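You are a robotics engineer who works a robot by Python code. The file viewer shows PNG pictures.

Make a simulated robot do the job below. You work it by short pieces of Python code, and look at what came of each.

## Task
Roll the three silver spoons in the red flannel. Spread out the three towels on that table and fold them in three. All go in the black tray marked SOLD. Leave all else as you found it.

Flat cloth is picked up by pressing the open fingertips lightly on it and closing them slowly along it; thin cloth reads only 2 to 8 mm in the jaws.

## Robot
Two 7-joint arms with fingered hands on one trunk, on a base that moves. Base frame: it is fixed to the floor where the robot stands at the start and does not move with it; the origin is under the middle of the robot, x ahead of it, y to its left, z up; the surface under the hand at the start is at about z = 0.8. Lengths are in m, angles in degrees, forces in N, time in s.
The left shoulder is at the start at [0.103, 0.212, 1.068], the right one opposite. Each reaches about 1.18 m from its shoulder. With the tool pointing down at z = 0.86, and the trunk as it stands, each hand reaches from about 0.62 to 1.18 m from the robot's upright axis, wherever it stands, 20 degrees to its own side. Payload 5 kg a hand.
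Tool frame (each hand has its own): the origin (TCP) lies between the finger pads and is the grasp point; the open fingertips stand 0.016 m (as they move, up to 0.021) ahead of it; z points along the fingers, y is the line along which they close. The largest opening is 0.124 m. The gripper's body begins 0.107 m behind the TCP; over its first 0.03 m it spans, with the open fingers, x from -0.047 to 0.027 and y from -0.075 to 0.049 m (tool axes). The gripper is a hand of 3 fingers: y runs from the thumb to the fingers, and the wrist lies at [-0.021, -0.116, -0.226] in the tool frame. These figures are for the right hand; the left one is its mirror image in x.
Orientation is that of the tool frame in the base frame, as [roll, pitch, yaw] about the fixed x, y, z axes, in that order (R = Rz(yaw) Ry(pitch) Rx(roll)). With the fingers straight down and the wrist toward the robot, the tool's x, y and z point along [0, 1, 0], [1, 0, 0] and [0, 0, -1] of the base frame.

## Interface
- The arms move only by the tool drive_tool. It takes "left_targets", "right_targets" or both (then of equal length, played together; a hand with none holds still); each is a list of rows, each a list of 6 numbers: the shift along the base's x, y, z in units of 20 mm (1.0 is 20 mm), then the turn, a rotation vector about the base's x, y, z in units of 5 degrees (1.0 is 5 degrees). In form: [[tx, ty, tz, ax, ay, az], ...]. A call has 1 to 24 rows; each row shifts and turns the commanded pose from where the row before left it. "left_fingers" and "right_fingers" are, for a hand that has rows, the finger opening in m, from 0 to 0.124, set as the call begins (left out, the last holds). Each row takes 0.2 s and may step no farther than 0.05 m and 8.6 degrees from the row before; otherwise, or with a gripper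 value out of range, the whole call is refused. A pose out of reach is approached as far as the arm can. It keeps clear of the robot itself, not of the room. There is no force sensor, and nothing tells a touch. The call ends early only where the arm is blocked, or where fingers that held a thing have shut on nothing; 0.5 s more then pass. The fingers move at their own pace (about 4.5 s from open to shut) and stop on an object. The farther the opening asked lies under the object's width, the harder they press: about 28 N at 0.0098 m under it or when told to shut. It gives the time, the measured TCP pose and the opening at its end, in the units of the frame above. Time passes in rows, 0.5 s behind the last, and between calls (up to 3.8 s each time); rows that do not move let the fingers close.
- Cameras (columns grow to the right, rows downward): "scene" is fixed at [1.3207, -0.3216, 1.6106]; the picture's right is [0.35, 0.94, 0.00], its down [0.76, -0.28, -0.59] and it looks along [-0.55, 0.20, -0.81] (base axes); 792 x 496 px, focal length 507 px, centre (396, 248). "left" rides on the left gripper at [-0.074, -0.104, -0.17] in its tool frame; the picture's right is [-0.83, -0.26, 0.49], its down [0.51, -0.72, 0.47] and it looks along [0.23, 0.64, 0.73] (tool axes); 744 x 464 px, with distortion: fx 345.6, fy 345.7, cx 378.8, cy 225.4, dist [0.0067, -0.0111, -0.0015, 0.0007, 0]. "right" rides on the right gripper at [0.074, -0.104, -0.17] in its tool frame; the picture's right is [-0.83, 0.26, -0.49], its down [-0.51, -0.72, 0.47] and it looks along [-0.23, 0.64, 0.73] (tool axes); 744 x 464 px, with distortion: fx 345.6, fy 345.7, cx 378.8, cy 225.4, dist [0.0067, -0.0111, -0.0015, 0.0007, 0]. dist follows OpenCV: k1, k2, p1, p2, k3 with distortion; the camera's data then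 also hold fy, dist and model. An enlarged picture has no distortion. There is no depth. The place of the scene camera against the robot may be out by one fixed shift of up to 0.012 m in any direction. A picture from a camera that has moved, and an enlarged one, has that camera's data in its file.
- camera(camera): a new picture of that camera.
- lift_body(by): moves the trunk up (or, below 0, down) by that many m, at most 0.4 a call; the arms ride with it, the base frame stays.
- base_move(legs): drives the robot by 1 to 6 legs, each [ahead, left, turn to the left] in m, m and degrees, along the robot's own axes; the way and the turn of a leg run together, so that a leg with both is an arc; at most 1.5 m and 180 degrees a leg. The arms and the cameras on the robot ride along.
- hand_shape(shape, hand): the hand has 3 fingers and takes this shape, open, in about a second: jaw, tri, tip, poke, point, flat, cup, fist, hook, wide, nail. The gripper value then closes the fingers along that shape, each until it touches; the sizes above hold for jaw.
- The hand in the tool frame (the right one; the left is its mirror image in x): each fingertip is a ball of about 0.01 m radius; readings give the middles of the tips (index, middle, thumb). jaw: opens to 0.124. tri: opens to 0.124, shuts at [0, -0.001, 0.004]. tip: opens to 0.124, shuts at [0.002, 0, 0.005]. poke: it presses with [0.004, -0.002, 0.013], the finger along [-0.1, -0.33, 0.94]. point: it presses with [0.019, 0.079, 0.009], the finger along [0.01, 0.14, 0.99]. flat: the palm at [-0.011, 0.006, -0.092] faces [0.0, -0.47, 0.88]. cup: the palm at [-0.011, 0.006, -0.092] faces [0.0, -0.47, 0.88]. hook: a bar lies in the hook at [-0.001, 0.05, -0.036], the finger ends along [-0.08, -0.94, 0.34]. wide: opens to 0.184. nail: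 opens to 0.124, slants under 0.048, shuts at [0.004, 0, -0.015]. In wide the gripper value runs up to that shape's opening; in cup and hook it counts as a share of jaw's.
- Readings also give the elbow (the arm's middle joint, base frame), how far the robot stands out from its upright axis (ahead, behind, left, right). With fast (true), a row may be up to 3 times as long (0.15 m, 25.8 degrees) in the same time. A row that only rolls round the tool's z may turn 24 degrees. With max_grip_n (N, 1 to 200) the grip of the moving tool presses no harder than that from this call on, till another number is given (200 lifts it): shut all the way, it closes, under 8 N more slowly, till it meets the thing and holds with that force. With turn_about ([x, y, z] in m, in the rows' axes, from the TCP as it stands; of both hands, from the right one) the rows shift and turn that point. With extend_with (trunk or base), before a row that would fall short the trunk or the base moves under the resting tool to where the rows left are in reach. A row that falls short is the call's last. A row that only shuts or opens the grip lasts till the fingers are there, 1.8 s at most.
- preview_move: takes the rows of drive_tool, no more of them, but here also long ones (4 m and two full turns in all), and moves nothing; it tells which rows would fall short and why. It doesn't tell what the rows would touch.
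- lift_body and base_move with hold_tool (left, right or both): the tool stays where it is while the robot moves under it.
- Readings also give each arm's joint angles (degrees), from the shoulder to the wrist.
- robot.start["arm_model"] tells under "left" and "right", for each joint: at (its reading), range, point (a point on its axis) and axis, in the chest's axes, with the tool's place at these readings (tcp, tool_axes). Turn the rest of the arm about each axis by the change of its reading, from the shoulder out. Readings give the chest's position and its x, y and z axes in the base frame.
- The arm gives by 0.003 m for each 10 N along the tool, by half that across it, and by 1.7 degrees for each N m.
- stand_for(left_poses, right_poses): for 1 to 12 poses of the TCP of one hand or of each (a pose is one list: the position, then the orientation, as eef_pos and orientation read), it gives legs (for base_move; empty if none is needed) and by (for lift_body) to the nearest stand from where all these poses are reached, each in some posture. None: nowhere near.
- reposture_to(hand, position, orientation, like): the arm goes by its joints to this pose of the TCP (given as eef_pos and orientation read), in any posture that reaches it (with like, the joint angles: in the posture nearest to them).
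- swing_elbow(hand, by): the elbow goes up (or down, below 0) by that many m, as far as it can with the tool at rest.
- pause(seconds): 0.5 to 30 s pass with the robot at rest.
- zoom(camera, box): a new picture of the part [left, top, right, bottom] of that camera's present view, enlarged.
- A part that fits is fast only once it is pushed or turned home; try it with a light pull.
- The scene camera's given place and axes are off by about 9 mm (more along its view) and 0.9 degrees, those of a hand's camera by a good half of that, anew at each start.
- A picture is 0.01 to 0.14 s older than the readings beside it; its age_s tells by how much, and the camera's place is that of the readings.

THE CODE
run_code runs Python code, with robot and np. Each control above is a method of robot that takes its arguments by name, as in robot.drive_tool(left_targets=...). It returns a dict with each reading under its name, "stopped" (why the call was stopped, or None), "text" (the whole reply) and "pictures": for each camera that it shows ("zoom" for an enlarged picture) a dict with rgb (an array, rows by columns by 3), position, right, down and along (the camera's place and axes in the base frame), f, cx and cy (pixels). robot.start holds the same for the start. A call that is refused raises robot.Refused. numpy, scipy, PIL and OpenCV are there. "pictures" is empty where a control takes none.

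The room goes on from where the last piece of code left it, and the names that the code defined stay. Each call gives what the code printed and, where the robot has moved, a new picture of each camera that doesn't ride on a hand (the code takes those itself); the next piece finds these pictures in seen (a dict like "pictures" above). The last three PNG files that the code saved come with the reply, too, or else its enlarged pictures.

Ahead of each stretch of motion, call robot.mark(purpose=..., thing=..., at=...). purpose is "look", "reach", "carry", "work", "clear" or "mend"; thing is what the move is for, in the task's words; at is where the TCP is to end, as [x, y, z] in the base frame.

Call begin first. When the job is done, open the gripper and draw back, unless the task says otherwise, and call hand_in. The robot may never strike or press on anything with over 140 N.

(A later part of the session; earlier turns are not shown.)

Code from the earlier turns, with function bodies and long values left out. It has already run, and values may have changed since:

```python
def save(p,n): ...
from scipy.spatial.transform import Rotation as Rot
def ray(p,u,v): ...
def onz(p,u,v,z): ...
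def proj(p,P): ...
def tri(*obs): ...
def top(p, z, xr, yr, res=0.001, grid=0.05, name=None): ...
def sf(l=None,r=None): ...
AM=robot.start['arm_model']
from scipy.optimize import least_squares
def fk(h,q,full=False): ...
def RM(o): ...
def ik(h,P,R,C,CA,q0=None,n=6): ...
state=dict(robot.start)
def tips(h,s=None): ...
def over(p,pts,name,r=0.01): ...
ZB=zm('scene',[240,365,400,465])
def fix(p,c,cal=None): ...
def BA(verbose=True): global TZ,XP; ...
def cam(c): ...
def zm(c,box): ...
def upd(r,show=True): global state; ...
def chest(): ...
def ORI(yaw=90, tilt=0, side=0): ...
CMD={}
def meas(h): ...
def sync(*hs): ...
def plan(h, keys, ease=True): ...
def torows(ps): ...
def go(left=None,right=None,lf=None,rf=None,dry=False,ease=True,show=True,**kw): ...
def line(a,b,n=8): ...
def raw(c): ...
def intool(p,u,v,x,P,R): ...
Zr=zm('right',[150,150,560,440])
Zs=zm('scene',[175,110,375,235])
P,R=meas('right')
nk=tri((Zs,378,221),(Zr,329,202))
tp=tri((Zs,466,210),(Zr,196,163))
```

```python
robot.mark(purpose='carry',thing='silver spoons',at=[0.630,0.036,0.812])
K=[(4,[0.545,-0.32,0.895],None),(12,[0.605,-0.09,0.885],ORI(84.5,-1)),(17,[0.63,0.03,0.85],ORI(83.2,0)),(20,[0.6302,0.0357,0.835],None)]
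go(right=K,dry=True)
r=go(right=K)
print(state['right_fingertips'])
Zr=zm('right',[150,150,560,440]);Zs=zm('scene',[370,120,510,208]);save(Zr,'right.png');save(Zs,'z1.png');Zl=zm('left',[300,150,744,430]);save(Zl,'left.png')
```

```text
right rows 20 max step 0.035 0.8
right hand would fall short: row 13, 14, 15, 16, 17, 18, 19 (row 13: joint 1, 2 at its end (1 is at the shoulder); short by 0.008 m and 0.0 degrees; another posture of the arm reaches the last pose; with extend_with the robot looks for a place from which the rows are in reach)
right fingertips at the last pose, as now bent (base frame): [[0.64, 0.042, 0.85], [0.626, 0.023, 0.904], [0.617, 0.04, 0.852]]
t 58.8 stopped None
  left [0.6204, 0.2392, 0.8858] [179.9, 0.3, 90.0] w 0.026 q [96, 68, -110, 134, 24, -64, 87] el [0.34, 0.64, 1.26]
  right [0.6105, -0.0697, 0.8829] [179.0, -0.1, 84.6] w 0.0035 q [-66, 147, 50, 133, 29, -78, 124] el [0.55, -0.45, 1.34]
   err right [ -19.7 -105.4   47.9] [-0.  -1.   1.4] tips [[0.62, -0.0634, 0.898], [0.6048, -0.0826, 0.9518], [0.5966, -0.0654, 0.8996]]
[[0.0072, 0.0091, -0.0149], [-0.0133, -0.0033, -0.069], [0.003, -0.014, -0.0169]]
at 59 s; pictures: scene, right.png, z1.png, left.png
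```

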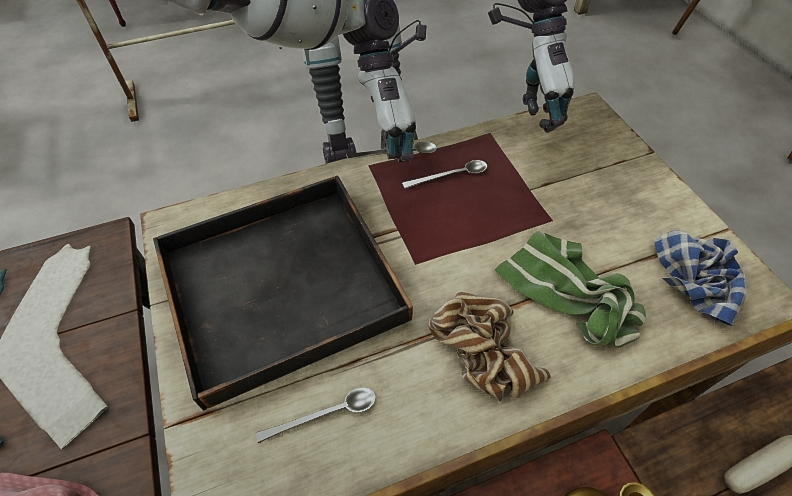

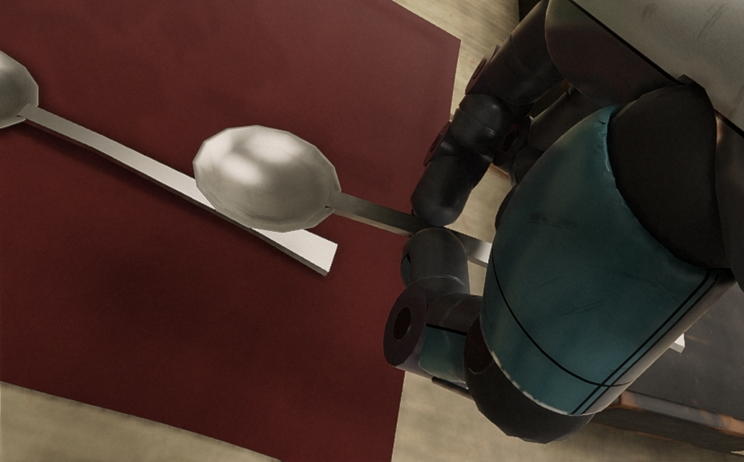

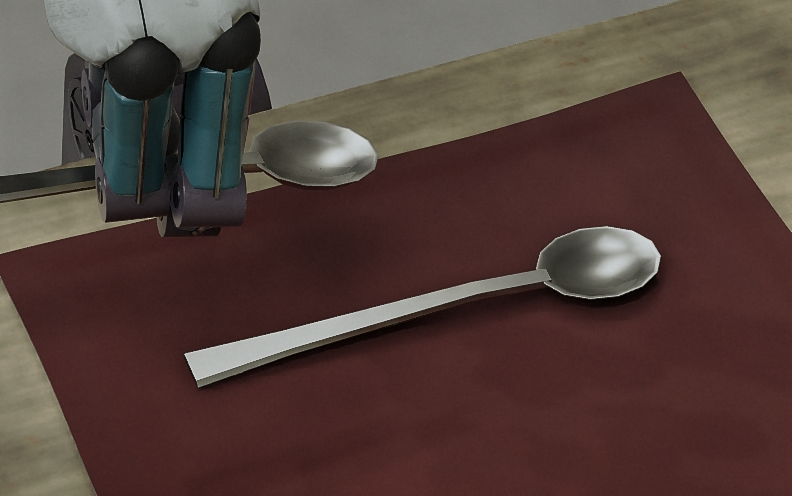

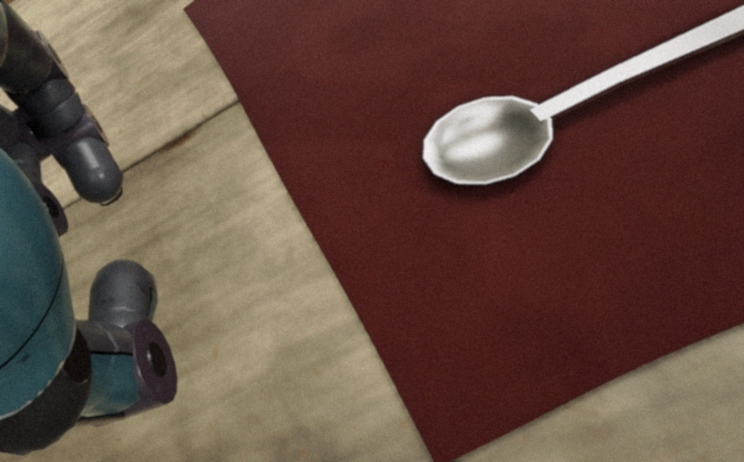

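```python
robot.mark(purpose='carry',thing='silver spoons',at=[0.630,0.036,0.812])
r=upd(robot.base_move(legs=[[0,0.115,0]])); print(r['robot x, y, heading']); sync()
def ok(left=None,right=None,ease=True):
    pl={h:plan(h,k,ease) for h,k in (('left',left),('right',right)) if k}
    n=max(len(p) for p in pl.values())
    for h in pl: pl[h]+= [pl[h][-1]]*(n-len(pl[h]))
    idx=np.unique(np.linspace(0,n-1,min(n,25)).round().astype(int))
    t=robot.preview_move(**{h+'_targets':torows([p[i] for i in idx]) for h,p in pl.items()})['text']
    if 'every row is in reach' in t: return True
    print('PREVIEW',t); return False
_go=go
def go(left=None,right=None,check=True,**kw):
    if check and not kw.get('dry') and not ok(left,right,kw.get('ease',True)): raise RuntimeError('out of reach')
    r=_go(left=left,right=right,**kw)
    if r is not None and not r['stopped']:
        for h,k in (('left',left),('right',right)):
            if k and np.linalg.norm(meas(h)[0]-CMD[h][0])>0.015: print('SHORT',h,r['text']); sync(h)
    return r
go(right=[(5,[0.6302,0.0357,0.835],ORI(83.2,0)),(8,[0.6302,0.0357,0.81],None)],dry=True)
```

```text
t 60.3 stopped None
  left [0.6201, 0.3588, 0.8843] [180.0, 0.3, 90.1] w 0.026 q [96, 68, -110, 134, 24, -64, 87] el [0.34, 0.76, 1.26]
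  right [0.6103, 0.0498, 0.8824] [179.1, 0.2, 84.3] w 0.0035 q [-66, 147, 50, 133, 30, -78, 124] el [0.55, -0.33, 1.34]
[0.0929, 0.116, 0.1]
right rows 8 max step 0.013 0.4
right hand would fall short: row 3, 5, 6, 7 (row 3: joint 1, 2 at its end (1 is at the shoulder); short by 0.013 m and 0.0 degrees; another posture of the arm reaches the last pose; with extend_with the robot looks for a place from which the rows are in reach)
right fingertips at the last pose, as now bent (base frame): [[0.64, 0.04, 0.825], [0.626, 0.021, 0.879], [0.617, 0.039, 0.827]]
at 60 s; pictures: scene
```

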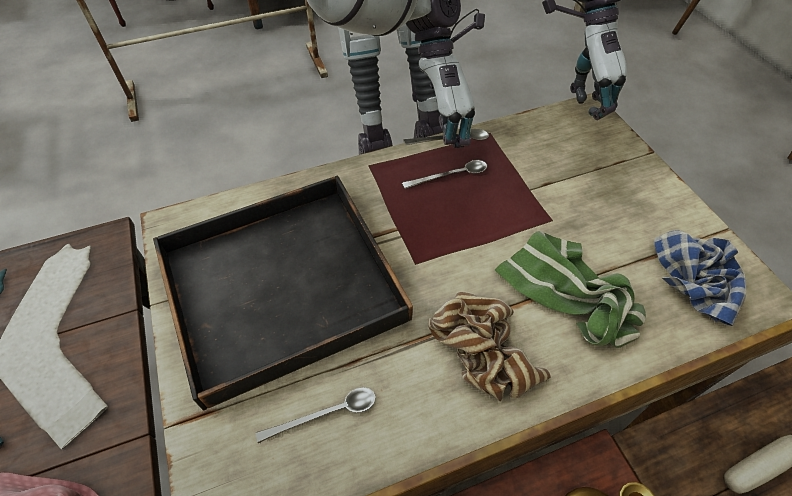

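```python
C,CA=chest();print(C,CA[:,0])
q0=state['right_joint angles']
def ik0(h,P,R,C,CA,q0,mg=0.0):
    m=AM[h]; lo,hi=np.array(m['range']).T; Pc=CA.T@(np.array(P)-C); Rc=CA.T@R
    qi=np.clip(np.array(q0,float),lo+mg+.01,hi-mg-.01)
    def f(q):
        p,T=fk(h,q); return np.r_[(p-Pc)*100,Rot.from_matrix(T@Rc.T).as_rotvec()*60,(q-qi)*0.0005]
    s_=least_squares(f,qi,bounds=(lo+mg,hi-mg),max_nfev=80); return np.linalg.norm(s_.fun[:6]),s_.x
for dy in (0,0.03,0.06,0.1):
    e,q=ik0('right',[0.63,0.0357,0.81],ORI(83.2),C+[0,dy,0],CA,q0); print(dy,round(e,2),q.round())
for dz,pit in ((-0.03,20.5),(-0.05,22),(-0.08,24.5)):
    CA2=Rot.from_euler('y',pit,degrees=True).as_matrix()
    e,q=ik0('right',[0.63,0.0357,0.81],ORI(83.2),C+[-0.25*dz,0,dz],CA2,q0); print(dz,round(e,2),q.round())
e,qq=ik0('right',[0.63,0.0357,0.87],ORI(83.2),C,CA,[90,40,-100,130,20,-80,100]);print(e,qq.round())
print([ (C+CA@fk('right',np.array(q0)+(qq-np.array(q0))*t)[0]).round(2).tolist() for t in np.linspace(0,1,6)])
```

```text
[0.1188 0.119  1.3289] [ 9.497e-01  3.000e-04 -3.131e-01]
0 2.83 [-66. 147.  42. 127.  25. -69. 127.]
0.03 0.71 [-66. 147.  39. 127.  23. -69. 129.]
0.06 0.0 [-66. 144.  38. 127.  21. -67. 128.]
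0.1 0.0 [-66. 137.  38. 127.  18. -65. 124.]
-0.03 0.16 [-66. 147.  46. 129.  27. -74. 125.]
-0.05 0.0 [-65. 145.  49. 131.  29. -76. 123.]
-0.08 0.0 [-60. 144.  51. 134.  31. -78. 121.]
2.6790793613091178e-06 [  88.   45. -102.  130.   25.  -86.  101.]
[[0.61, 0.05, 0.88], [0.67, -0.3, 0.98], [0.58, -0.46, 0.97], [0.54, -0.38, 0.87], [0.6, -0.15, 0.83], [0.63, 0.04, 0.87]]
at 60 s; pictures: none, as the robot has not moved
```

```python
r=upd(robot.lift_body(by=-0.055)); print(r['chest position'],r['chest axes']); sync()
r=go(right=[(4,[0.6302,0.0357,0.832],ORI(83.2,0))])
print(state['right_fingertips'])
Zr=zm('right',[150,150,560,440]);Zs=zm('scene',[370,120,510,208]);save(Zr,'right.png');save(Zs,'z1.png');Zl=zm('left',[450,150,744,400]);save(Zl,'left.png')
```

```text
t 61.5 stopped None
  left [0.6204, 0.3573, 0.8302] [-179.9, 0.1, 90.0] w 0.026 q [54, 67, -56, 137, 25, -73, 69] el [0.28, 0.76, 1.08]
  right [0.6106, 0.048, 0.8285] [179.1, 0.0, 84.3] w 0.0013 q [-60, 146, 51, 136, 29, -81, 124] el [0.57, -0.34, 1.27]
[0.1411, 0.1165, 1.269] [[0.9038, 0.0009, -0.428], [-0.001, 1.0, -0.0001], [0.428, 0.0005, 0.9038]]
t 62.6 stopped None
  left [0.6199, 0.3575, 0.8301] [-180.0, 0.0, 90.0] w 0.026 q [54, 67, -56, 137, 24, -73, 69] el [0.28, 0.76, 1.09]
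  right [0.6304, 0.0358, 0.8311] [179.6, -0.1, 83.3] w 0.0013 q [-59, 144, 51, 134, 31, -79, 122] el [0.56, -0.35, 1.28]
   err right [ 0.2  0.1 -0.9] [ 0.1 -0.4  0.1] tips [[0.6404, 0.0409, 0.8463], [0.6253, 0.0238, 0.9003], [0.6165, 0.0401, 0.8471]]
[[0.0063, 0.0094, -0.0151], [-0.0124, -0.0032, -0.0692], [0.0027, -0.0142, -0.0161]]
at 63 s; pictures: scene, right.png, z1.png, left.png
```

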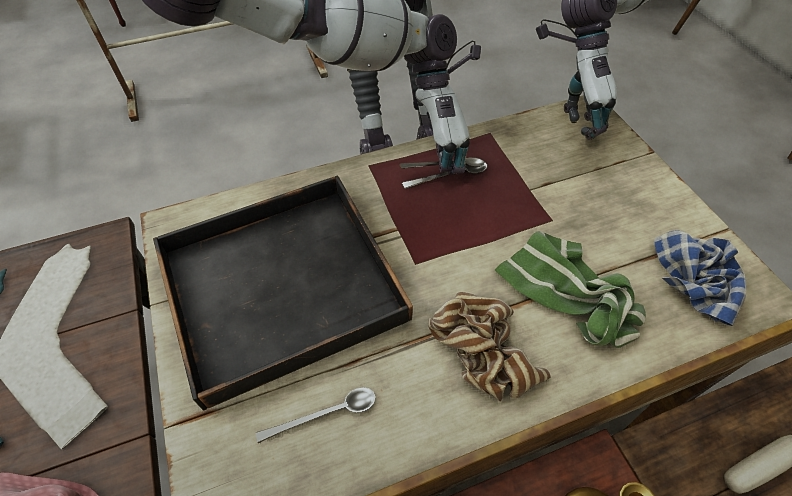

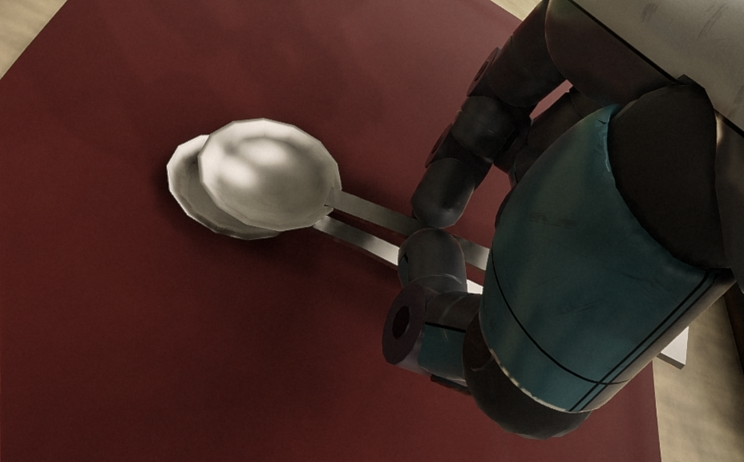

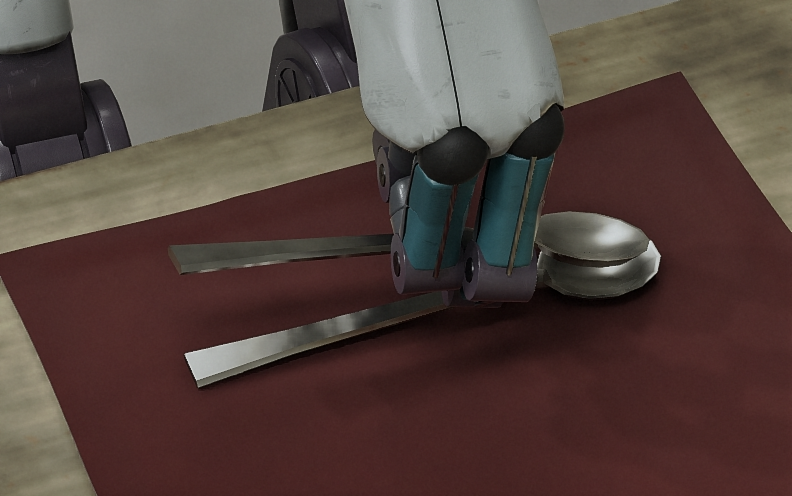

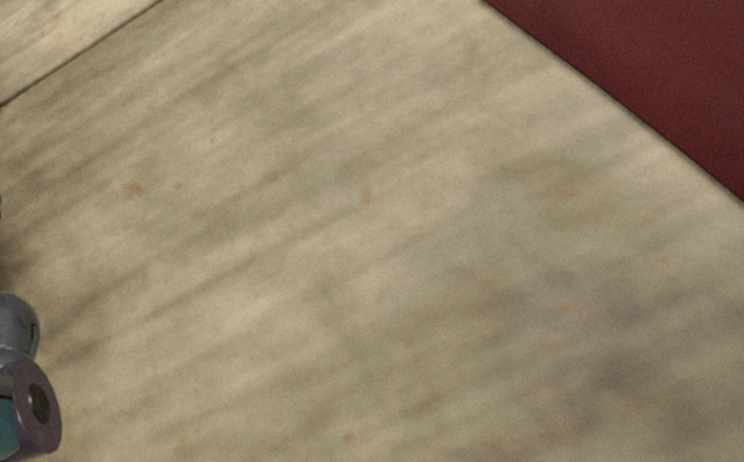

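```python
print('A tip',tri((Zs,661,256),(Zr,167,163)),'C tip',tri((Zs,650,241),(Zr,199,156)))
print('A end near',tri((Zs,184,353),(Zr,684,364)))
print('A neck',onz(Zs,548,274,0.8135),onz(Zr,320,219,0.8135))
P,R=meas('right'); print('C neck',onz(Zr,331,201,0.836),P+R@np.array([0.0395,-0.0082,-0.0053]))
print('C end', [onz(Zs,172,256,z) for z in (0.86,0.865)])
```

```text
A tip (array([0.6312, 0.1279, 0.8078]), [0.0009, 0.0009]) C tip (array([0.6326, 0.1201, 0.8196]), [0.0002, 0.0002])
A end near (array([ 0.6272, -0.0787,  0.8366]), [0.0126, 0.0126])
A neck [0.62982166 0.07913847 0.8135    ] [0.63103368 0.07155151 0.8135    ]
C neck [0.6276443  0.07581788 0.836     ] [0.62682687 0.07598209 0.83641156]
C end [array([ 0.61503022, -0.06835425,  0.86      ]), array([ 0.61976075, -0.07006481,  0.865     ])]
at 63 s; pictures: none, as the robot has not moved
```

```python
r=go(right=[(2,[0.632,0.0385,0.826],None),(7,[0.632,0.0385,0.8095],None)])
save(zm('scene',[370,120,510,208]),'z1.png')
robot.mark(purpose='clear',thing='silver spoons',at=[0.68,-0.1,0.92])
r=go(right=[(5,None,None),(9,[0.632,0.036,0.86],None),(14,[0.68,-0.10,0.93],ORI(88))],rf=0.024)
Zs=zm('scene',[370,120,510,208]);save(Zs,'z2.png');save(cam('right'),'right.png')
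```

```text
t 64.3 stopped None
  left [0.6198, 0.3571, 0.8299] [-180.0, 0.0, 90.0] w 0.026 q [54, 67, -56, 137, 24, -73, 69] el [0.28, 0.76, 1.09]
  right [0.6318, 0.0385, 0.8089] [180.0, 0.0, 83.2] w 0.0018 q [-61, 145, 50, 132, 29, -78, 123] el [0.57, -0.34, 1.26]
   err right [-0.2  0.  -0.6] [-0. -0.  0.] tips [[0.6411, 0.0442, 0.823], [0.6272, 0.0266, 0.8781], [0.619, 0.0443, 0.8244]]
t 68.8 stopped None
  left [0.6198, 0.3575, 0.8294] [-179.9, 0.0, 90.0] w 0.026 q [54, 67, -56, 137, 24, -73, 69] el [0.28, 0.76, 1.09]
  right [0.6803, -0.0999, 0.9285] [179.8, 0.0, 88.1] w 0.0244 q [-41, 122, 46, 135, 40, -62, 95] el [0.42, -0.49, 1.35]
   err right [ 0.3  0.1 -1.5] [-0.  -0.2  0.1] tips [[0.7027, -0.0959, 0.9425], [0.6761, -0.1129, 0.9851], [0.6562, -0.0969, 0.9445]]
at 69 s; pictures: scene, z1.png, z2.png, right.png
```

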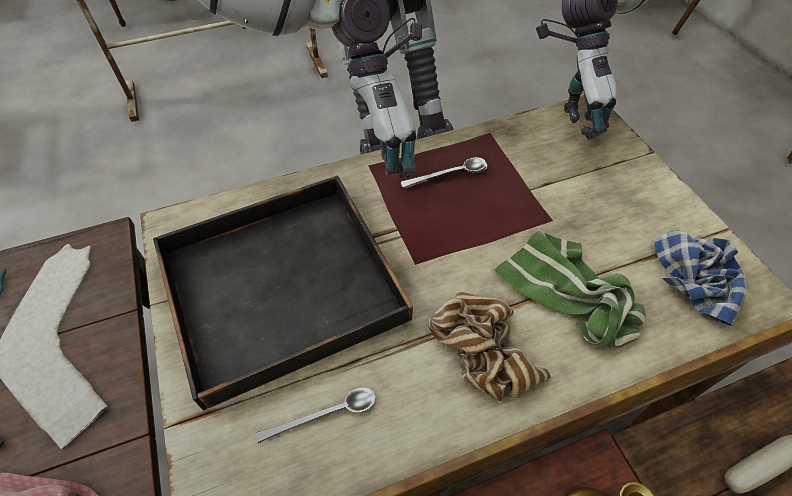

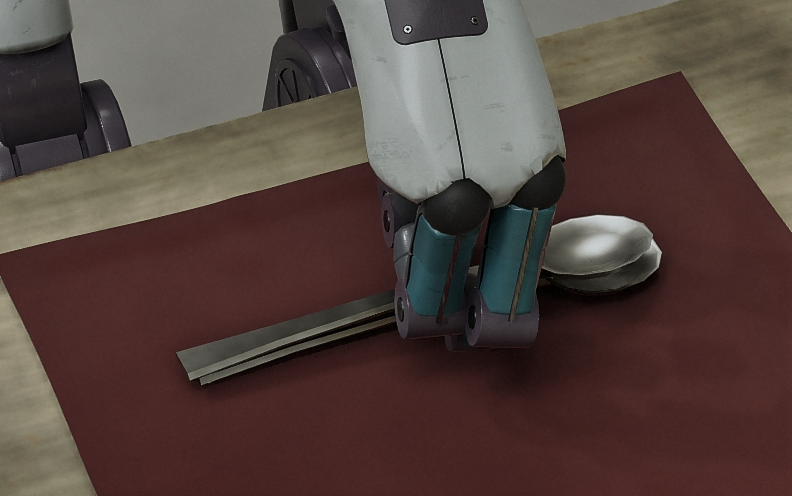

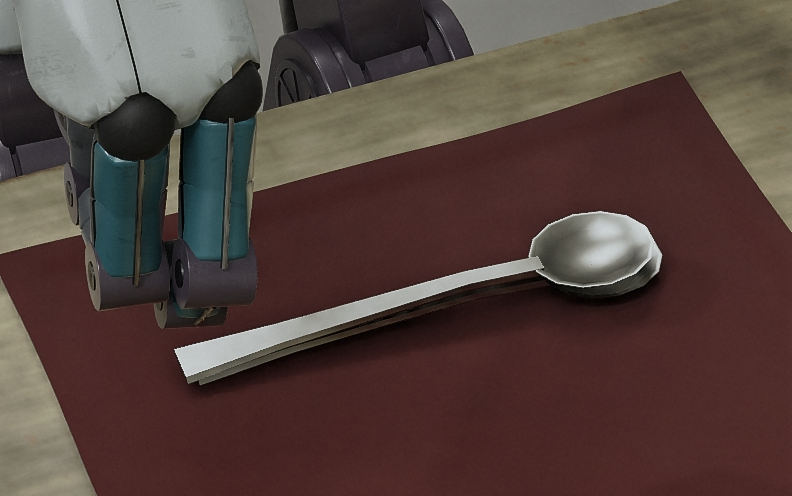

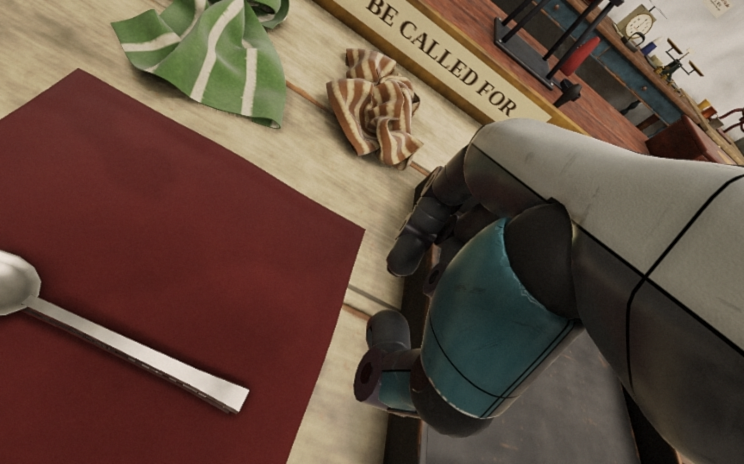

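```python
C,CA=chest()
e,qq=ik0('right',[1.033,-0.343,0.915],ORI(90.4),C,CA,[80,45,-80,60,55,-40,35]);print(e,qq.round())
print(ik0('right',[1.033,-0.343,0.795],ORI(90.4),C,CA,qq))
q0=np.array(state['right_joint angles'])
print([ (C+CA@fk('right',q0+(qq-q0)*t)[0]).round(2).tolist() for t in np.linspace(0,1,7)])
robot.mark(purpose='reach',thing='silver spoons',at=[1.033,-0.343,0.80])
try:
    r=upd(robot.reposture_to(hand='right',position=[1.033,-0.343,0.915],orientation=[180,0,90.4],like=qq.round(1).tolist())); sync()
    save(cam('right'),'right.png')
except robot.Refused as ex: print('refused',ex)
```

```text
1.6177632756901615e-05 [ 97.  50. -72.  65.  68. -52.  17.]
(np.float64(8.80796117139193e-06), array([ 89.84332886,  45.91139256, -73.62708424,  58.16839224,
        66.78520502, -42.65209534,  15.63651389]))
[[0.68, -0.1, 0.93], [0.74, -0.33, 0.97], [0.74, -0.5, 0.97], [0.74, -0.56, 0.91], [0.8, -0.53, 0.84], [0.91, -0.44, 0.83], [1.03, -0.34, 0.92]]
t 77.5 stopped None
  left [0.6199, 0.3573, 0.8297] [-179.9, 0.0, 90.0] w 0.026 q [54, 67, -56, 137, 24, -73, 69] el [0.28, 0.76, 1.09]
  right [1.0331, -0.3425, 0.9145] [-179.9, -0.1, 90.4] w 0.0244 q [96, 50, -71, 65, 67, -53, 17] el [0.48, -0.44, 1.16]
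at 77 s; pictures: scene, right.png
```

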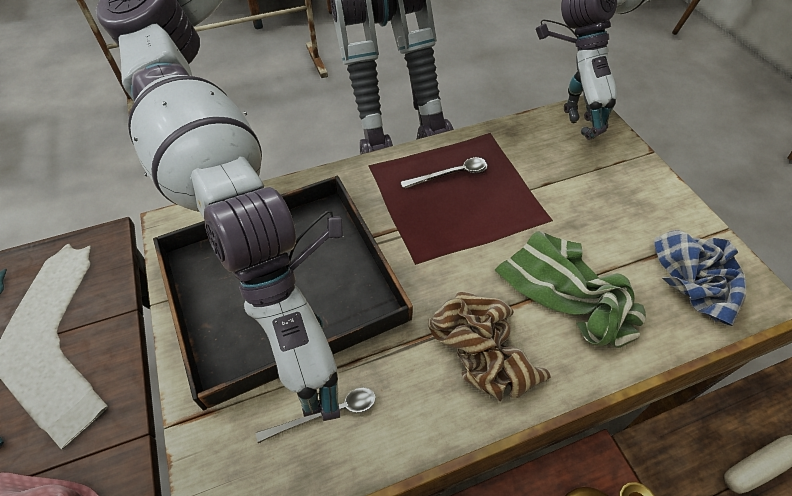

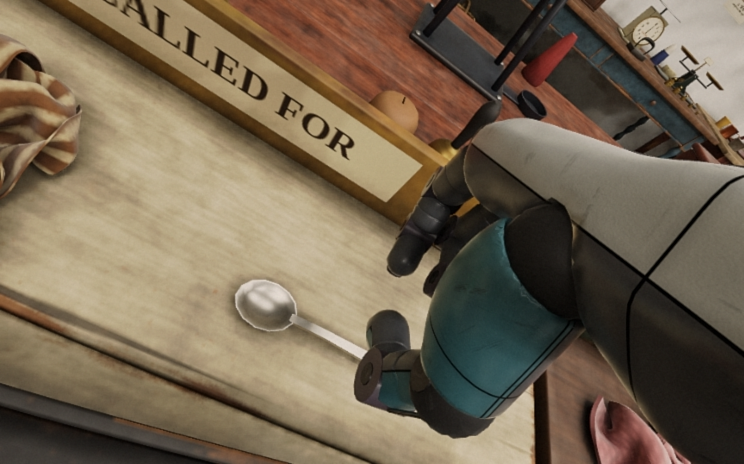

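```python
Rr=cam('right');ZBf=fix(ZB,'scene')
t=tri((Rr,293,318),(ZBf,531,195));print(t,onz(Rr,293,318,0.812),onz(Rr,360,352,0.8135),onz(ZBf,531,195,0.8115),onz(ZBf,83,358,0.806))
x0=1.035
r=go(right=[(4,[x0,-0.343,0.83],None),(9,[x0,-0.343,0.7955],None)],rf=0.021)
print(state['right_fingertips']);save(zm('right',[200,200,480,420]),'right.png')
```

```text
(array([ 1.0358, -0.3108,  0.8185]), [0.0014, 0.0014]) [ 1.03802349 -0.31325219  0.812     ] [ 1.03781762 -0.3761232   0.8135    ] [ 1.03366813 -0.30938176  0.8115    ] [ 1.03338145 -0.45356457  0.806     ]
t 79.5 stopped None
  left [0.6191, 0.3574, 0.8301] [-180.0, 0.0, 90.0] w 0.026 q [54, 67, -56, 137, 24, -73, 69] el [0.28, 0.76, 1.09]
  right [1.0356, -0.3443, 0.8003] [179.8, -0.2, 90.3] w 0.0216 q [89, 45, -71, 57, 66, -44, 14] el [0.49, -0.41, 1.11]
   err right [ 0.6 -1.3  4.8] [ 0.1 -0.3 -0.1] tips [[1.0547, -0.339, 0.816], [1.0304, -0.3583, 0.8573], [1.0145, -0.3419, 0.8173]]
[[0.0053, 0.0192, -0.0156], [-0.0138, -0.0051, -0.0571], [0.0026, -0.021, -0.0171]]
at 80 s; pictures: scene, right.png
```

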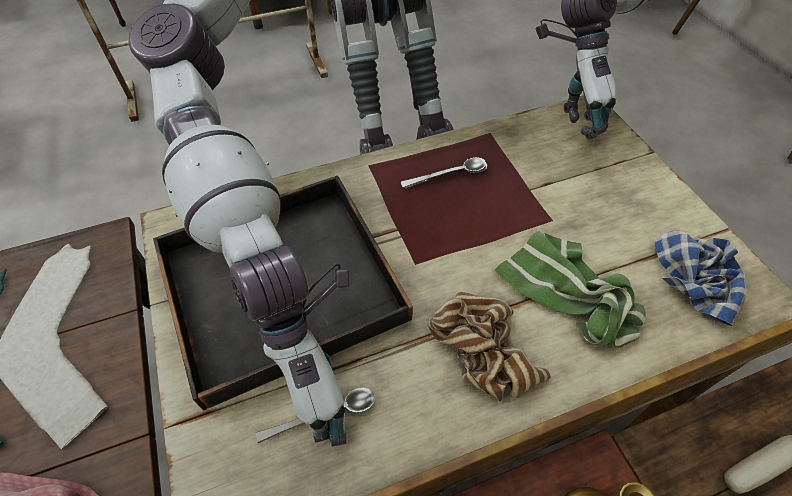

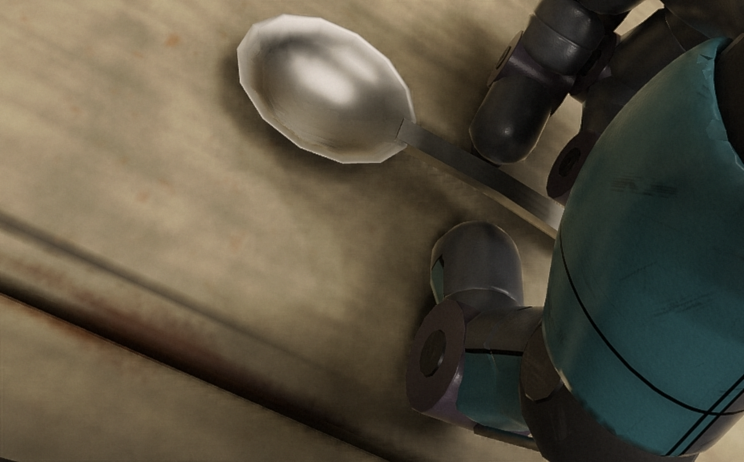

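```python
r=go(right=[(2,[1.0365,-0.3435,0.799],None),(11,None,None)],rf=0.0,max_grip_n=5)
print(state['right_fingertips'])
if state['right_grip_width']>0.002:
    robot.mark(purpose='carry',thing='silver spoons',at=[0.630,0.04,0.82])
    r=go(right=[(7,[1.035,-0.342,0.855],None),(10,[1.02,-0.33,0.89],None)],ease=False)
    print(state['right_fingertips'])
Zr=zm('right',[150,150,620,450]);save(Zr,'right.png');Zs=zm('scene',[215,330,415,455]);save(Zs,'z1.png')
```

```text
t 81.8 stopped None
  left [0.6196, 0.3572, 0.83] [-180.0, 0.0, 90.0] w 0.026 q [54, 67, -56, 137, 24, -73, 69] el [0.28, 0.76, 1.09]
  right [1.0361, -0.3443, 0.801] [-180.0, -0.1, 90.3] w 0.0035 q [89, 45, -71, 57, 66, -44, 14] el [0.49, -0.41, 1.11]
   err right [-0.4 -0.8  2. ] [ 0.  -0.1 -0.1] tips [[1.0473, -0.3387, 0.8161], [1.0313, -0.3575, 0.8695], [1.0234, -0.3415, 0.8185]]
[[0.0056, 0.0112, -0.0151], [-0.0131, -0.0049, -0.0685], [0.0029, -0.0127, -0.0175]]
t 84.3 stopped None
  left [0.6196, 0.3573, 0.8299] [-180.0, 0.0, 90.0] w 0.026 q [54, 67, -56, 137, 24, -73, 69] el [0.28, 0.76, 1.08]
  right [1.02, -0.331, 0.8909] [-180.0, -0.1, 90.3] w 0.0022 q [93, 50, -70, 68, 64, -52, 20] el [0.47, -0.44, 1.15]
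   err right [ 0.  -1.   0.9] [ 0.  -0.1 -0.1] tips [[1.0298, -0.3258, 0.9061], [1.0152, -0.3442, 0.9594], [1.0075, -0.3279, 0.9067]]
[[0.0052, 0.0098, -0.0152], [-0.0131, -0.0049, -0.0685], [0.0032, -0.0125, -0.0158]]
at 84 s; pictures: scene, right.png, z1.png
```

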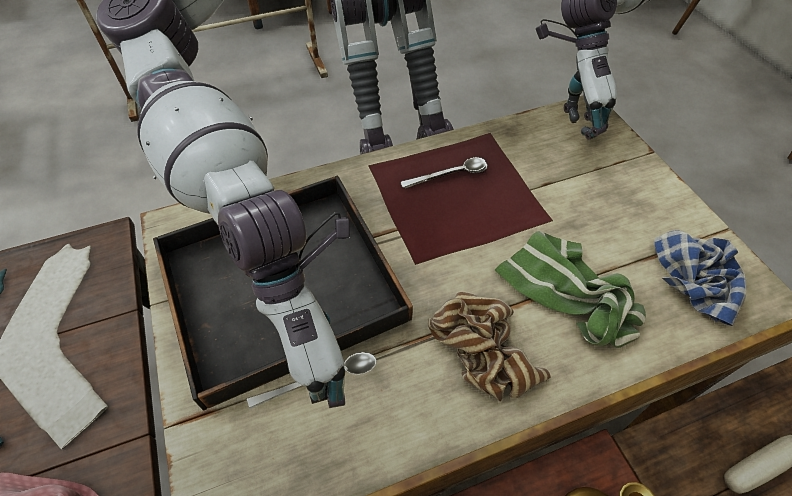

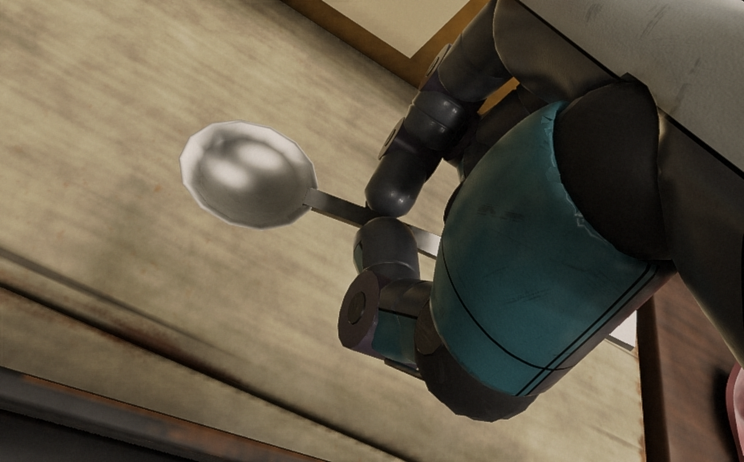

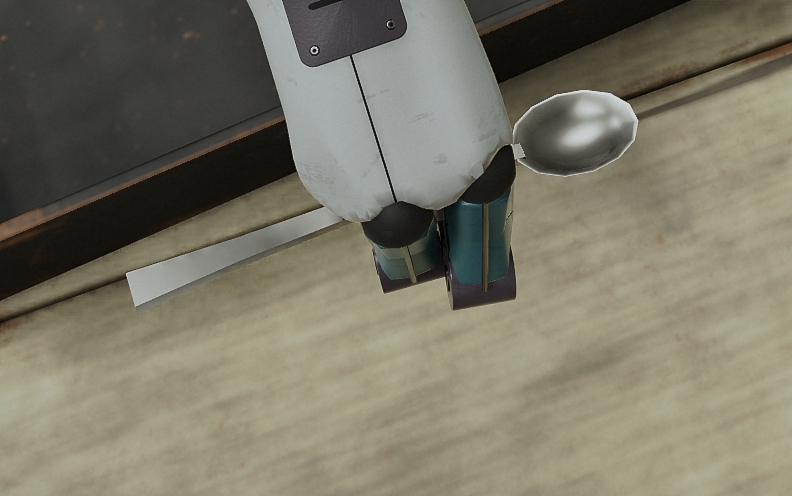

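```python
P,R=meas('right')
nk=tri((Zs,522,150),(Zr,307,196));tp=tri((Zs,638,120),(Zr,181,158));en=tri((Zs,126,273),(Zr,636,347));print(nk,tp,en)
nk_t=R.T@(nk[0]-P); tp_t=R.T@(tp[0]-P); print(nk_t,tp_t)
e2=onz(Zs,130,288,en[0][2]); d=nk[0]-e2; ang=np.degrees(np.arctan2(d[1],d[0])); print('spoon dir',ang,e2)
Z2=zm('scene',[370,120,510,208]); cn=onz(Z2,540,262,0.8195); ce=onz(Z2,181,362,0.812); d=cn-ce; ang2=np.degrees(np.arctan2(d[1],d[0])); print(cn,ce,ang2)
yaw=90.3+ang2-ang; Rt=ORI(yaw); Pt=cn+[0,0,0.007]-Rt@nk_t; print(yaw,Pt)
r=go(right=[(9,[0.82,-0.12,0.90],ORI((90+yaw)/2)),(16,[Pt[0]+0.005,Pt[1]-0.01,0.862],Rt),(20,[Pt[0],Pt[1],0.835],None)])
print(state['right_fingertips'])
Zr=zm('right',[150,150,620,450]);Zs=zm('scene',[370,120,510,208]);save(Zr,'right.png');save(Zs,'z1.png')
```

```text
(array([ 1.0133, -0.2968,  0.9003]), [0.0007, 0.0007]) (array([ 1.0106, -0.2528,  0.8856]), [0.0019, 0.0019]) (array([ 1.0169, -0.4385,  0.9171]), [0.0002, 0.0002])
[ 0.03425097 -0.00652084 -0.00934024] [ 0.07823878 -0.00899042  0.00543656]
spoon dir 93.86338097681828 [ 1.02283653 -0.43801687  0.9171    ]
[0.62818755 0.0758647  0.8195    ] [ 0.62297424 -0.06777295  0.812     ] 87.92136802725946
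84.3579870504412 [0.6313095  0.04113858 0.81715976]
t 88.6 stopped None
  left [0.62, 0.3573, 0.8296] [-179.9, 0.0, 90.0] w 0.026 q [54, 67, -56, 137, 24, -73, 69] el [0.28, 0.76, 1.08]
  right [0.6313, 0.0403, 0.8352] [179.9, 0.0, 84.5] w 0.0022 q [79, 45, -82, 134, 22, -94, 89] el [0.46, -0.41, 1.05]
   err right [-0.  -0.8  0.2] [-0.  -0.1  0.1] tips [[0.6415, 0.0445, 0.8504], [0.625, 0.0277, 0.9037], [0.6188, 0.0442, 0.8516]]
[[0.0052, 0.0098, -0.0152], [-0.0131, -0.0049, -0.0685], [0.0027, -0.0128, -0.0164]]
at 89 s; pictures: scene, right.png, z1.png
```

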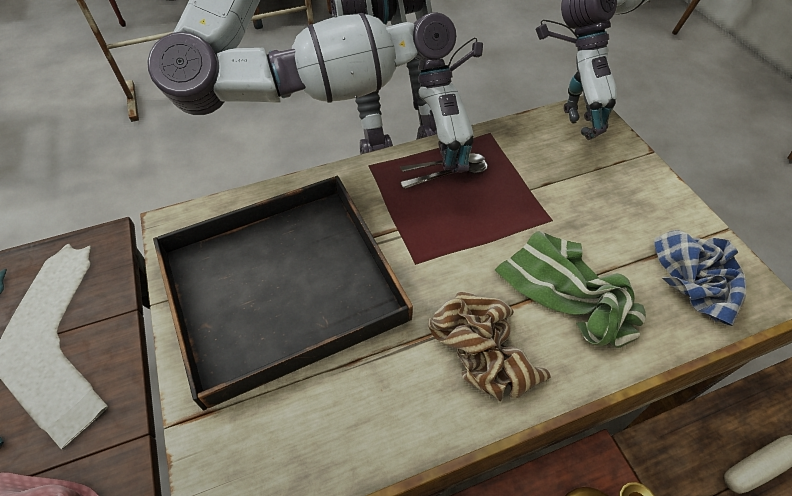

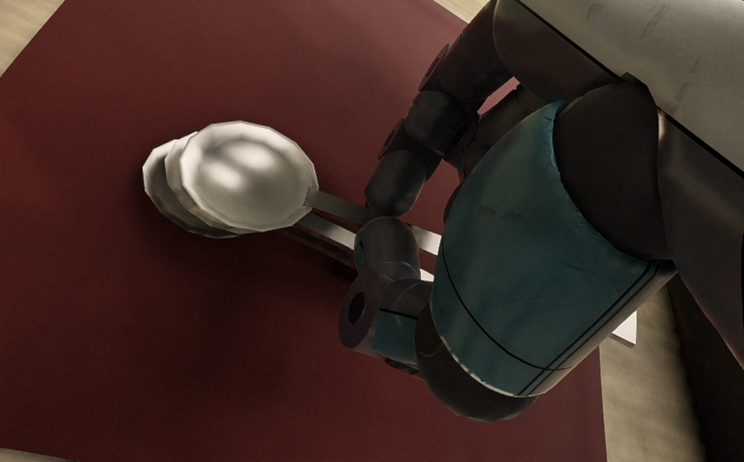

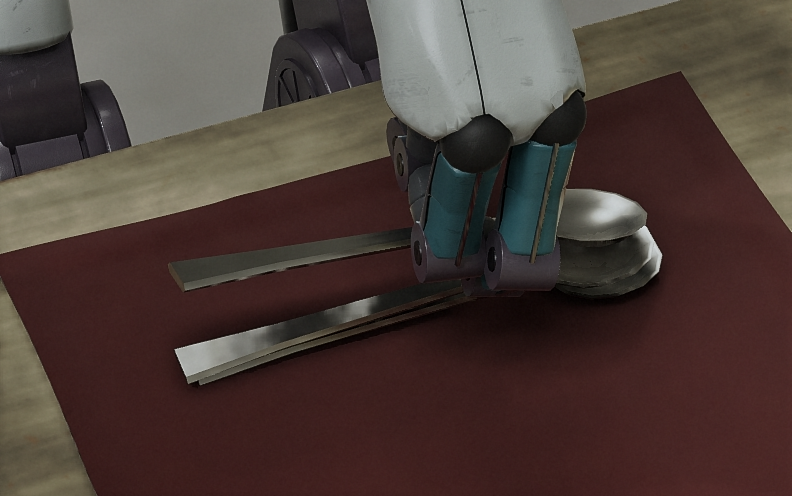

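```python
print('B tip',tri((Zs,647,215),(Zr,181,160)),'C tip',tri((Zs,654,240),(Zr,165,160)),'A tip',tri((Zs,662,256),(Zr,143,167)))
print('B end near',tri((Zs,168,264),(Zr,636,346)))
P,R=meas('right'); print('B neck',P+R@nk_t)
print('C neck', tri((Z2,538,257),(Zr,294,222)),onz(Z2,538,257,0.8195))
for z in (0.85,0.855,0.86): print(onz(Zs,174,274,z))
```

```text
B tip (array([0.6288, 0.1177, 0.8305]), [0.001, 0.001]) C tip (array([0.6319, 0.1216, 0.8189]), [0.0004, 0.0004]) A tip (array([0.6312, 0.1272, 0.8078]), [0.0002, 0.0002])
B end near (array([ 0.6185, -0.0707,  0.8595]), [0.0006, 0.0006])
B neck [0.62807578 0.07501984 0.84452884]
C neck (array([0.6282, 0.0718, 0.824 ]), [0.0025, 0.0025]) [0.62548999 0.07625046 0.8195    ]
[ 0.6144692  -0.06739598  0.85      ]
[ 0.61914032 -0.0690901   0.855     ]
[ 0.62381144 -0.07078421  0.86      ]
at 89 s; pictures: none, as the robot has not moved
```

```python
r=go(right=[(6,[0.6322,0.0425,0.8165],ORI(83.2))])
robot.mark(purpose='clear',thing='silver spoons',at=[0.6,-0.06,0.88])
r=go(right=[(5,None,None),(9,[0.632,0.04,0.86],None),(13,[0.60,-0.07,0.875],ORI(89))],rf=0.024)
Zs=zm('scene',[370,120,510,208]);save(Zs,'z2.png')
go(right=[(6,[0.565,-0.085,0.818],ORI(90))],left=[(6,[0.565,0.155,0.814],ORI(90))],dry=True)
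C,CA=chest()
for h,y in (('right',-0.085),('left',0.155)):
    for x,z,t in ((0.565,0.818,0),(0.60,0.87,20),(0.66,0.835,50),(0.79,0.818,0),(0.65,0.92,0),(0.52,0.83,-15),(0.52,0.83,0)):
        e,q=ik0(h,[x,y,z],ORI(90,t),C,CA,state[h+'_joint angles']); print(h,x,z,t,round(e,2),q.round())
```

```text
t 90.2 stopped None
  left [0.62, 0.3573, 0.8296] [-179.9, 0.0, 90.0] w 0.026 q [54, 67, -56, 137, 24, -73, 69] el [0.28, 0.76, 1.08]
  right [0.6324, 0.0416, 0.8169] [180.0, 0.0, 83.5] w 0.0026 q [77, 44, -83, 133, 20, -94, 90] el [0.45, -0.4, 1.04]
   err right [ 0.2 -0.9  0.4] [-0.   0.   0.3] tips [[0.6427, 0.0457, 0.8321], [0.626, 0.0291, 0.8854], [0.6193, 0.0447, 0.8343]]
t 94.5 stopped None
  left [0.6202, 0.3576, 0.8293] [-179.9, 0.0, 90.0] w 0.026 q [54, 67, -56, 137, 24, -73, 69] el [0.28, 0.76, 1.09]
  right [0.6006, -0.0704, 0.8758] [179.8, 0.1, 89.0] w 0.0227 q [79, 65, -79, 143, 27, -82, 81] el [0.35, -0.51, 1.13]
   err right [ 0.6 -0.4  0.8] [-0.1 -0.2  0. ] tips [[0.6221, -0.0663, 0.8897], [0.5951, -0.0828, 0.9331], [0.5789, -0.0669, 0.8926]]
left rows 6 max step 0.044 0.0
right rows 6 max step 0.014 0.2
every row is in reach
left fingertips at the last pose, as now bent (base frame): [[0.588, 0.151, 0.828], [0.561, 0.168, 0.871], [0.541, 0.152, 0.83]]
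right fingertips at the last pose, as now bent (base frame): [[0.587, -0.081, 0.833], [0.56, -0.099, 0.876], [0.543, -0.083, 0.835]]
right 0.565 0.818 0 0.0 [ 73.  68. -84. 143.  17. -76.  84.]
right 0.6 0.87 20 0.0 [ 84.  63. -76. 133.  54. -83.  70.]
right 0.66 0.835 50 0.0 [ 83.  48. -70. 103.  78. -98.  52.]
right 0.79 0.818 0 0.0 [ 83.  55. -78. 115.  33. -67.  68.]
right 0.65 0.92 0 0.0 [ 85.  65. -75. 139.  37. -80.  75.]
right 0.52 0.83 -15 4.59 [ 113.   55. -147.  144.  -14.  -83.  122.]
right 0.52 0.83 0 3.47 [ 33.  60. -42. 144.  14. -81.  65.]
left 0.565 0.818 0 0.0 [  57.   38.  -68.  139.    8. -101.   74.]
left 0.6 0.87 20 0.0 [  70.   36.  -61.  130.   43. -106.   74.]
left 0.66 0.835 50 0.0 [  78.   30.  -63.  100.   71. -106.   62.]
left 0.79 0.818 0 0.0 [ 70.  33. -63. 111.  22. -85.  64.]
left 0.65 0.92 0 0.0 [  71.   36.  -62.  135.   25. -105.   72.]
left 0.52 0.83 -15 1.02 [  71.   40.  -98.  144.  -11. -105.   93.]
left 0.52 0.83 0 0.06 [  57.   38.  -72.  144.    6. -105.   77.]
at 95 s; pictures: scene, z2.png
```

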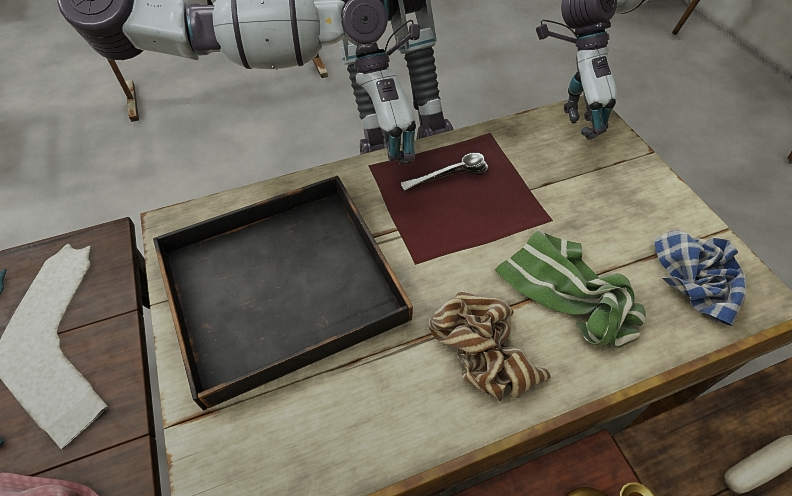

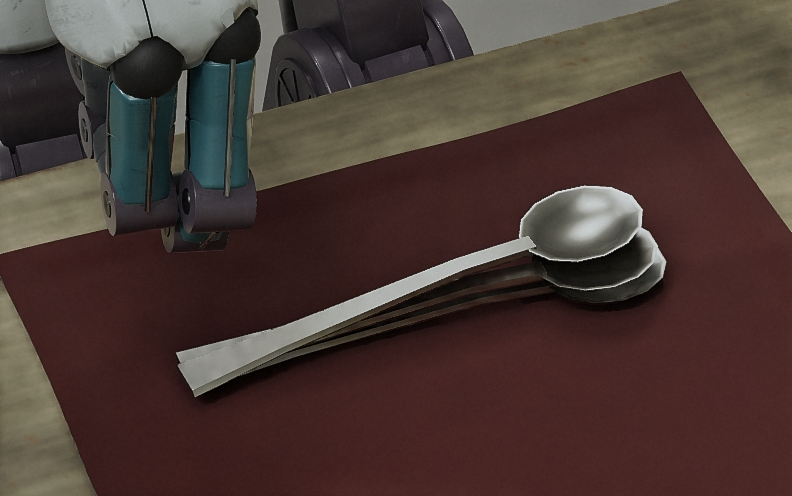

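```python
def chest_at(z,bx,by):
    zs=[1.0805,1.269,1.3289,1.384]; x=np.interp(z,zs,[0.082,0.048,0.026,0.0]); p=np.interp(z,zs,[37,25.3,18.2,10])
    return np.array([bx+x,by,z]),Rot.from_euler('y',p,degrees=True).as_matrix()
for z,bx,by in ((1.269,0.03,0.116),(1.269,0.03,0.06),(1.34,0.093,0.116),(1.37,0.093,0.116)):
    C,CA=chest_at(z,bx,by); out=[]
    for h,y in (('right',-0.085),('left',0.155)):
        for x,zz,t in ((0.565,0.818,0),(0.66,0.835,50),(0.55,0.88,-10),(0.52,0.83,-15),(0.52,0.83,0)):
            e,q=ik0(h,[x,y,zz],ORI(90,t),C,CA,state[h+'_joint angles']); out.append((h[0],x,t,round(e,1),int(q[3]),int(q[5])))
    print(z,bx,by,out)
print(onz(Zs,581,222,0.83),onz(Zs,533,242,0.828),onz(Zs,186,380,0.812))
S=cam('scene');top(zm('scene',[350,110,590,280]),0.804,(0.48,0.86),(-0.17,0.24),res=0.0005,grid=0.02,name='top.png');
```

```text
1.269 0.03 0.116 [('r', 0.565, 0, np.float64(0.0), 135, -73), ('r', 0.66, 50, np.float64(0.0), 92, -99), ('r', 0.55, -10, np.float64(0.5), 143, -79), ('r', 0.52, -15, np.float64(0.3), 143, -74), ('r', 0.52, 0, np.float64(0.0), 141, -76), ('l', 0.565, 0, np.float64(0.0), 131, -95), ('l', 0.66, 50, np.float64(0.0), 89, -106), ('l', 0.55, -10, np.float64(0.0), 140, -101), ('l', 0.52, -15, np.float64(0.0), 140, -96), ('l', 0.52, 0, np.float64(0.0), 137, -100)]
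1.269 0.03 0.06 [('r', 0.565, 0, np.float64(0.0), 135, -80), ('r', 0.66, 50, np.float64(0.0), 92, -99), ('r', 0.55, -10, np.float64(0.2), 143, -86), ('r', 0.52, -15, np.float64(0.1), 143, -84), ('r', 0.52, 0, np.float64(0.0), 141, -84), ('l', 0.565, 0, np.float64(0.0), 134, -90), ('l', 0.66, 50, np.float64(0.0), 91, -107), ('l', 0.55, -10, np.float64(0.0), 142, -95), ('l', 0.52, -15, np.float64(0.0), 142, -89), ('l', 0.52, 0, np.float64(0.0), 140, -94)]
1.34 0.093 0.116 [('r', 0.565, 0, np.float64(0.0), 133, -70), ('r', 0.66, 50, np.float64(0.0), 94, -91), ('r', 0.55, -10, np.float64(0.0), 142, -75), ('r', 0.52, -15, np.float64(0.0), 140, -75), ('r', 0.52, 0, np.float64(0.0), 139, -73), ('l', 0.565, 0, np.float64(0.0), 129, -90), ('l', 0.66, 50, np.float64(0.0), 91, -102), ('l', 0.55, -10, np.float64(0.0), 138, -95), ('l', 0.52, -15, np.float64(0.0), 136, -90), ('l', 0.52, 0, np.float64(0.0), 135, -94)]
1.37 0.093 0.116 [('r', 0.565, 0, np.float64(0.0), 129, -67), ('r', 0.66, 50, np.float64(0.0), 89, -89), ('r', 0.55, -10, np.float64(0.0), 138, -72), ('r', 0.52, -15, np.float64(0.0), 135, -72), ('r', 0.52, 0, np.float64(0.0), 134, -70), ('l', 0.565, 0, np.float64(0.0), 125, -86), ('l', 0.66, 50, np.float64(0.0), 86, -100), ('l', 0.55, -10, np.float64(0.0), 134, -91), ('l', 0.52, -15, np.float64(0.0), 131, -86), ('l', 0.52, 0, np.float64(0.0), 131, -90)]
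[0.62340465 0.09387541 0.83      ] [0.62508002 0.07342291 0.828     ] [ 0.63216893 -0.06915681  0.812     ]
at 95 s; pictures: top.png
```

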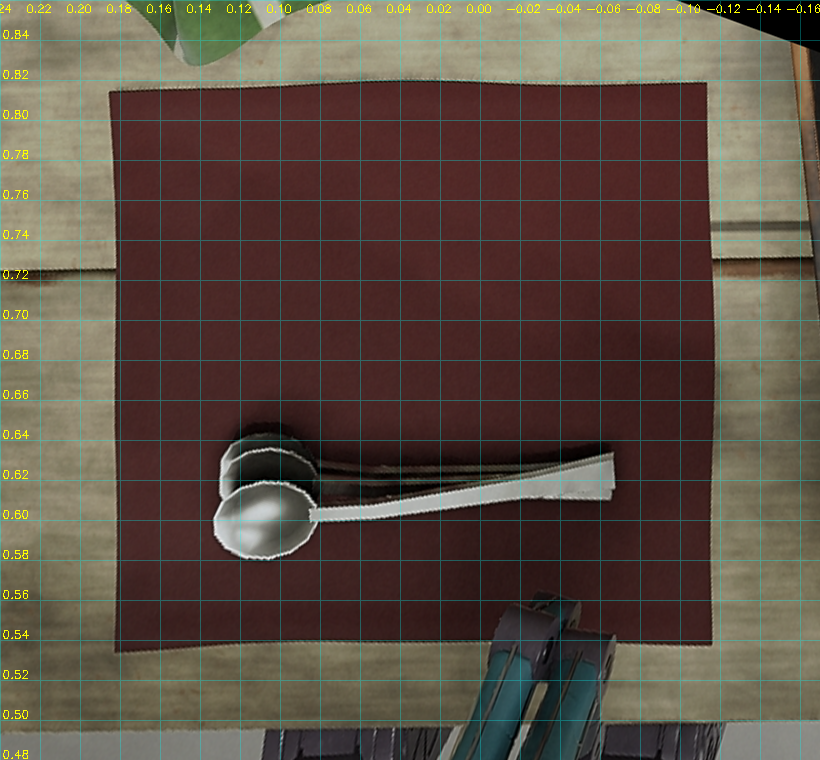

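```python
robot.mark(purpose='reach',thing='red flannel',at=[0.572,-0.085,0.819])
upd(robot.lift_body(by=0.075,hold_tool='right'),False)
upd(robot.hand_shape(shape='jaw',hand='left'),False);upd(robot.hand_shape(shape='jaw',hand='right'));sync()
r=go(right=[(13,[0.572,-0.083,0.85],ORI(90)),(19,[0.572,-0.083,0.822],None)],left=[(13,[0.567,0.157,0.855],ORI(90)),(19,[0.567,0.157,0.818],None)],lf=0.04,rf=0.04)
print(state['left_fingertips'],state['right_fingertips'])
def hp(h,name=None,box=None):
    box=box or ([200,160,620,440] if h=='left' else [124,160,544,440])
    p=zm(h,box); save(p,name or h+'.png'); return p
Zl=hp('left');Zr=hp('right')
```

```text
t 98.2 stopped None
  left [0.6199, 0.3568, 0.9043] [-179.9, 0.2, 90.0] w 0.1168 q [28, 56, -35, 132, 24, -77, 54] el [0.22, 0.71, 1.08]
  right [0.6001, -0.0707, 0.8751] [179.8, 0.2, 89.0] w 0.1159 q [68, 61, -88, 133, 19, -74, 84] el [0.34, -0.5, 1.19]
t 102.6 stopped None
  left [0.5668, 0.1568, 0.8182] [179.9, 0.1, 90.0] w 0.0409 q [29, 33, -54, 128, -1, -89, 60] el [0.25, 0.56, 0.95]
  right [0.5715, -0.0834, 0.8218] [-179.8, 0.1, 90.0] w 0.0405 q [63, 63, -90, 132, 12, -69, 86] el [0.31, -0.5, 1.18]
   err left [-0.2 -0.2  0.2] [-0.1 -0.1  0. ] tips [[0.5948, 0.1492, 0.8133], [0.5957, 0.1718, 0.8133], [0.5358, 0.1564, 0.8145]]
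   err right [-0.5 -0.4 -0.2] [-0.1  0.2 -0. ] tips [[0.602, -0.0746, 0.8168], [0.6023, -0.0989, 0.8169], [0.5411, -0.0837, 0.8173]]
[[-0.0076, 0.028, 0.005], [0.015, 0.0289, 0.0049], [-0.0004, -0.031, 0.0036]] [[0.0088, 0.0305, 0.0049], [-0.0155, 0.0308, 0.0048], [-0.0003, -0.0304, 0.0046]]
at 103 s; pictures: scene, left.png, right.png
```

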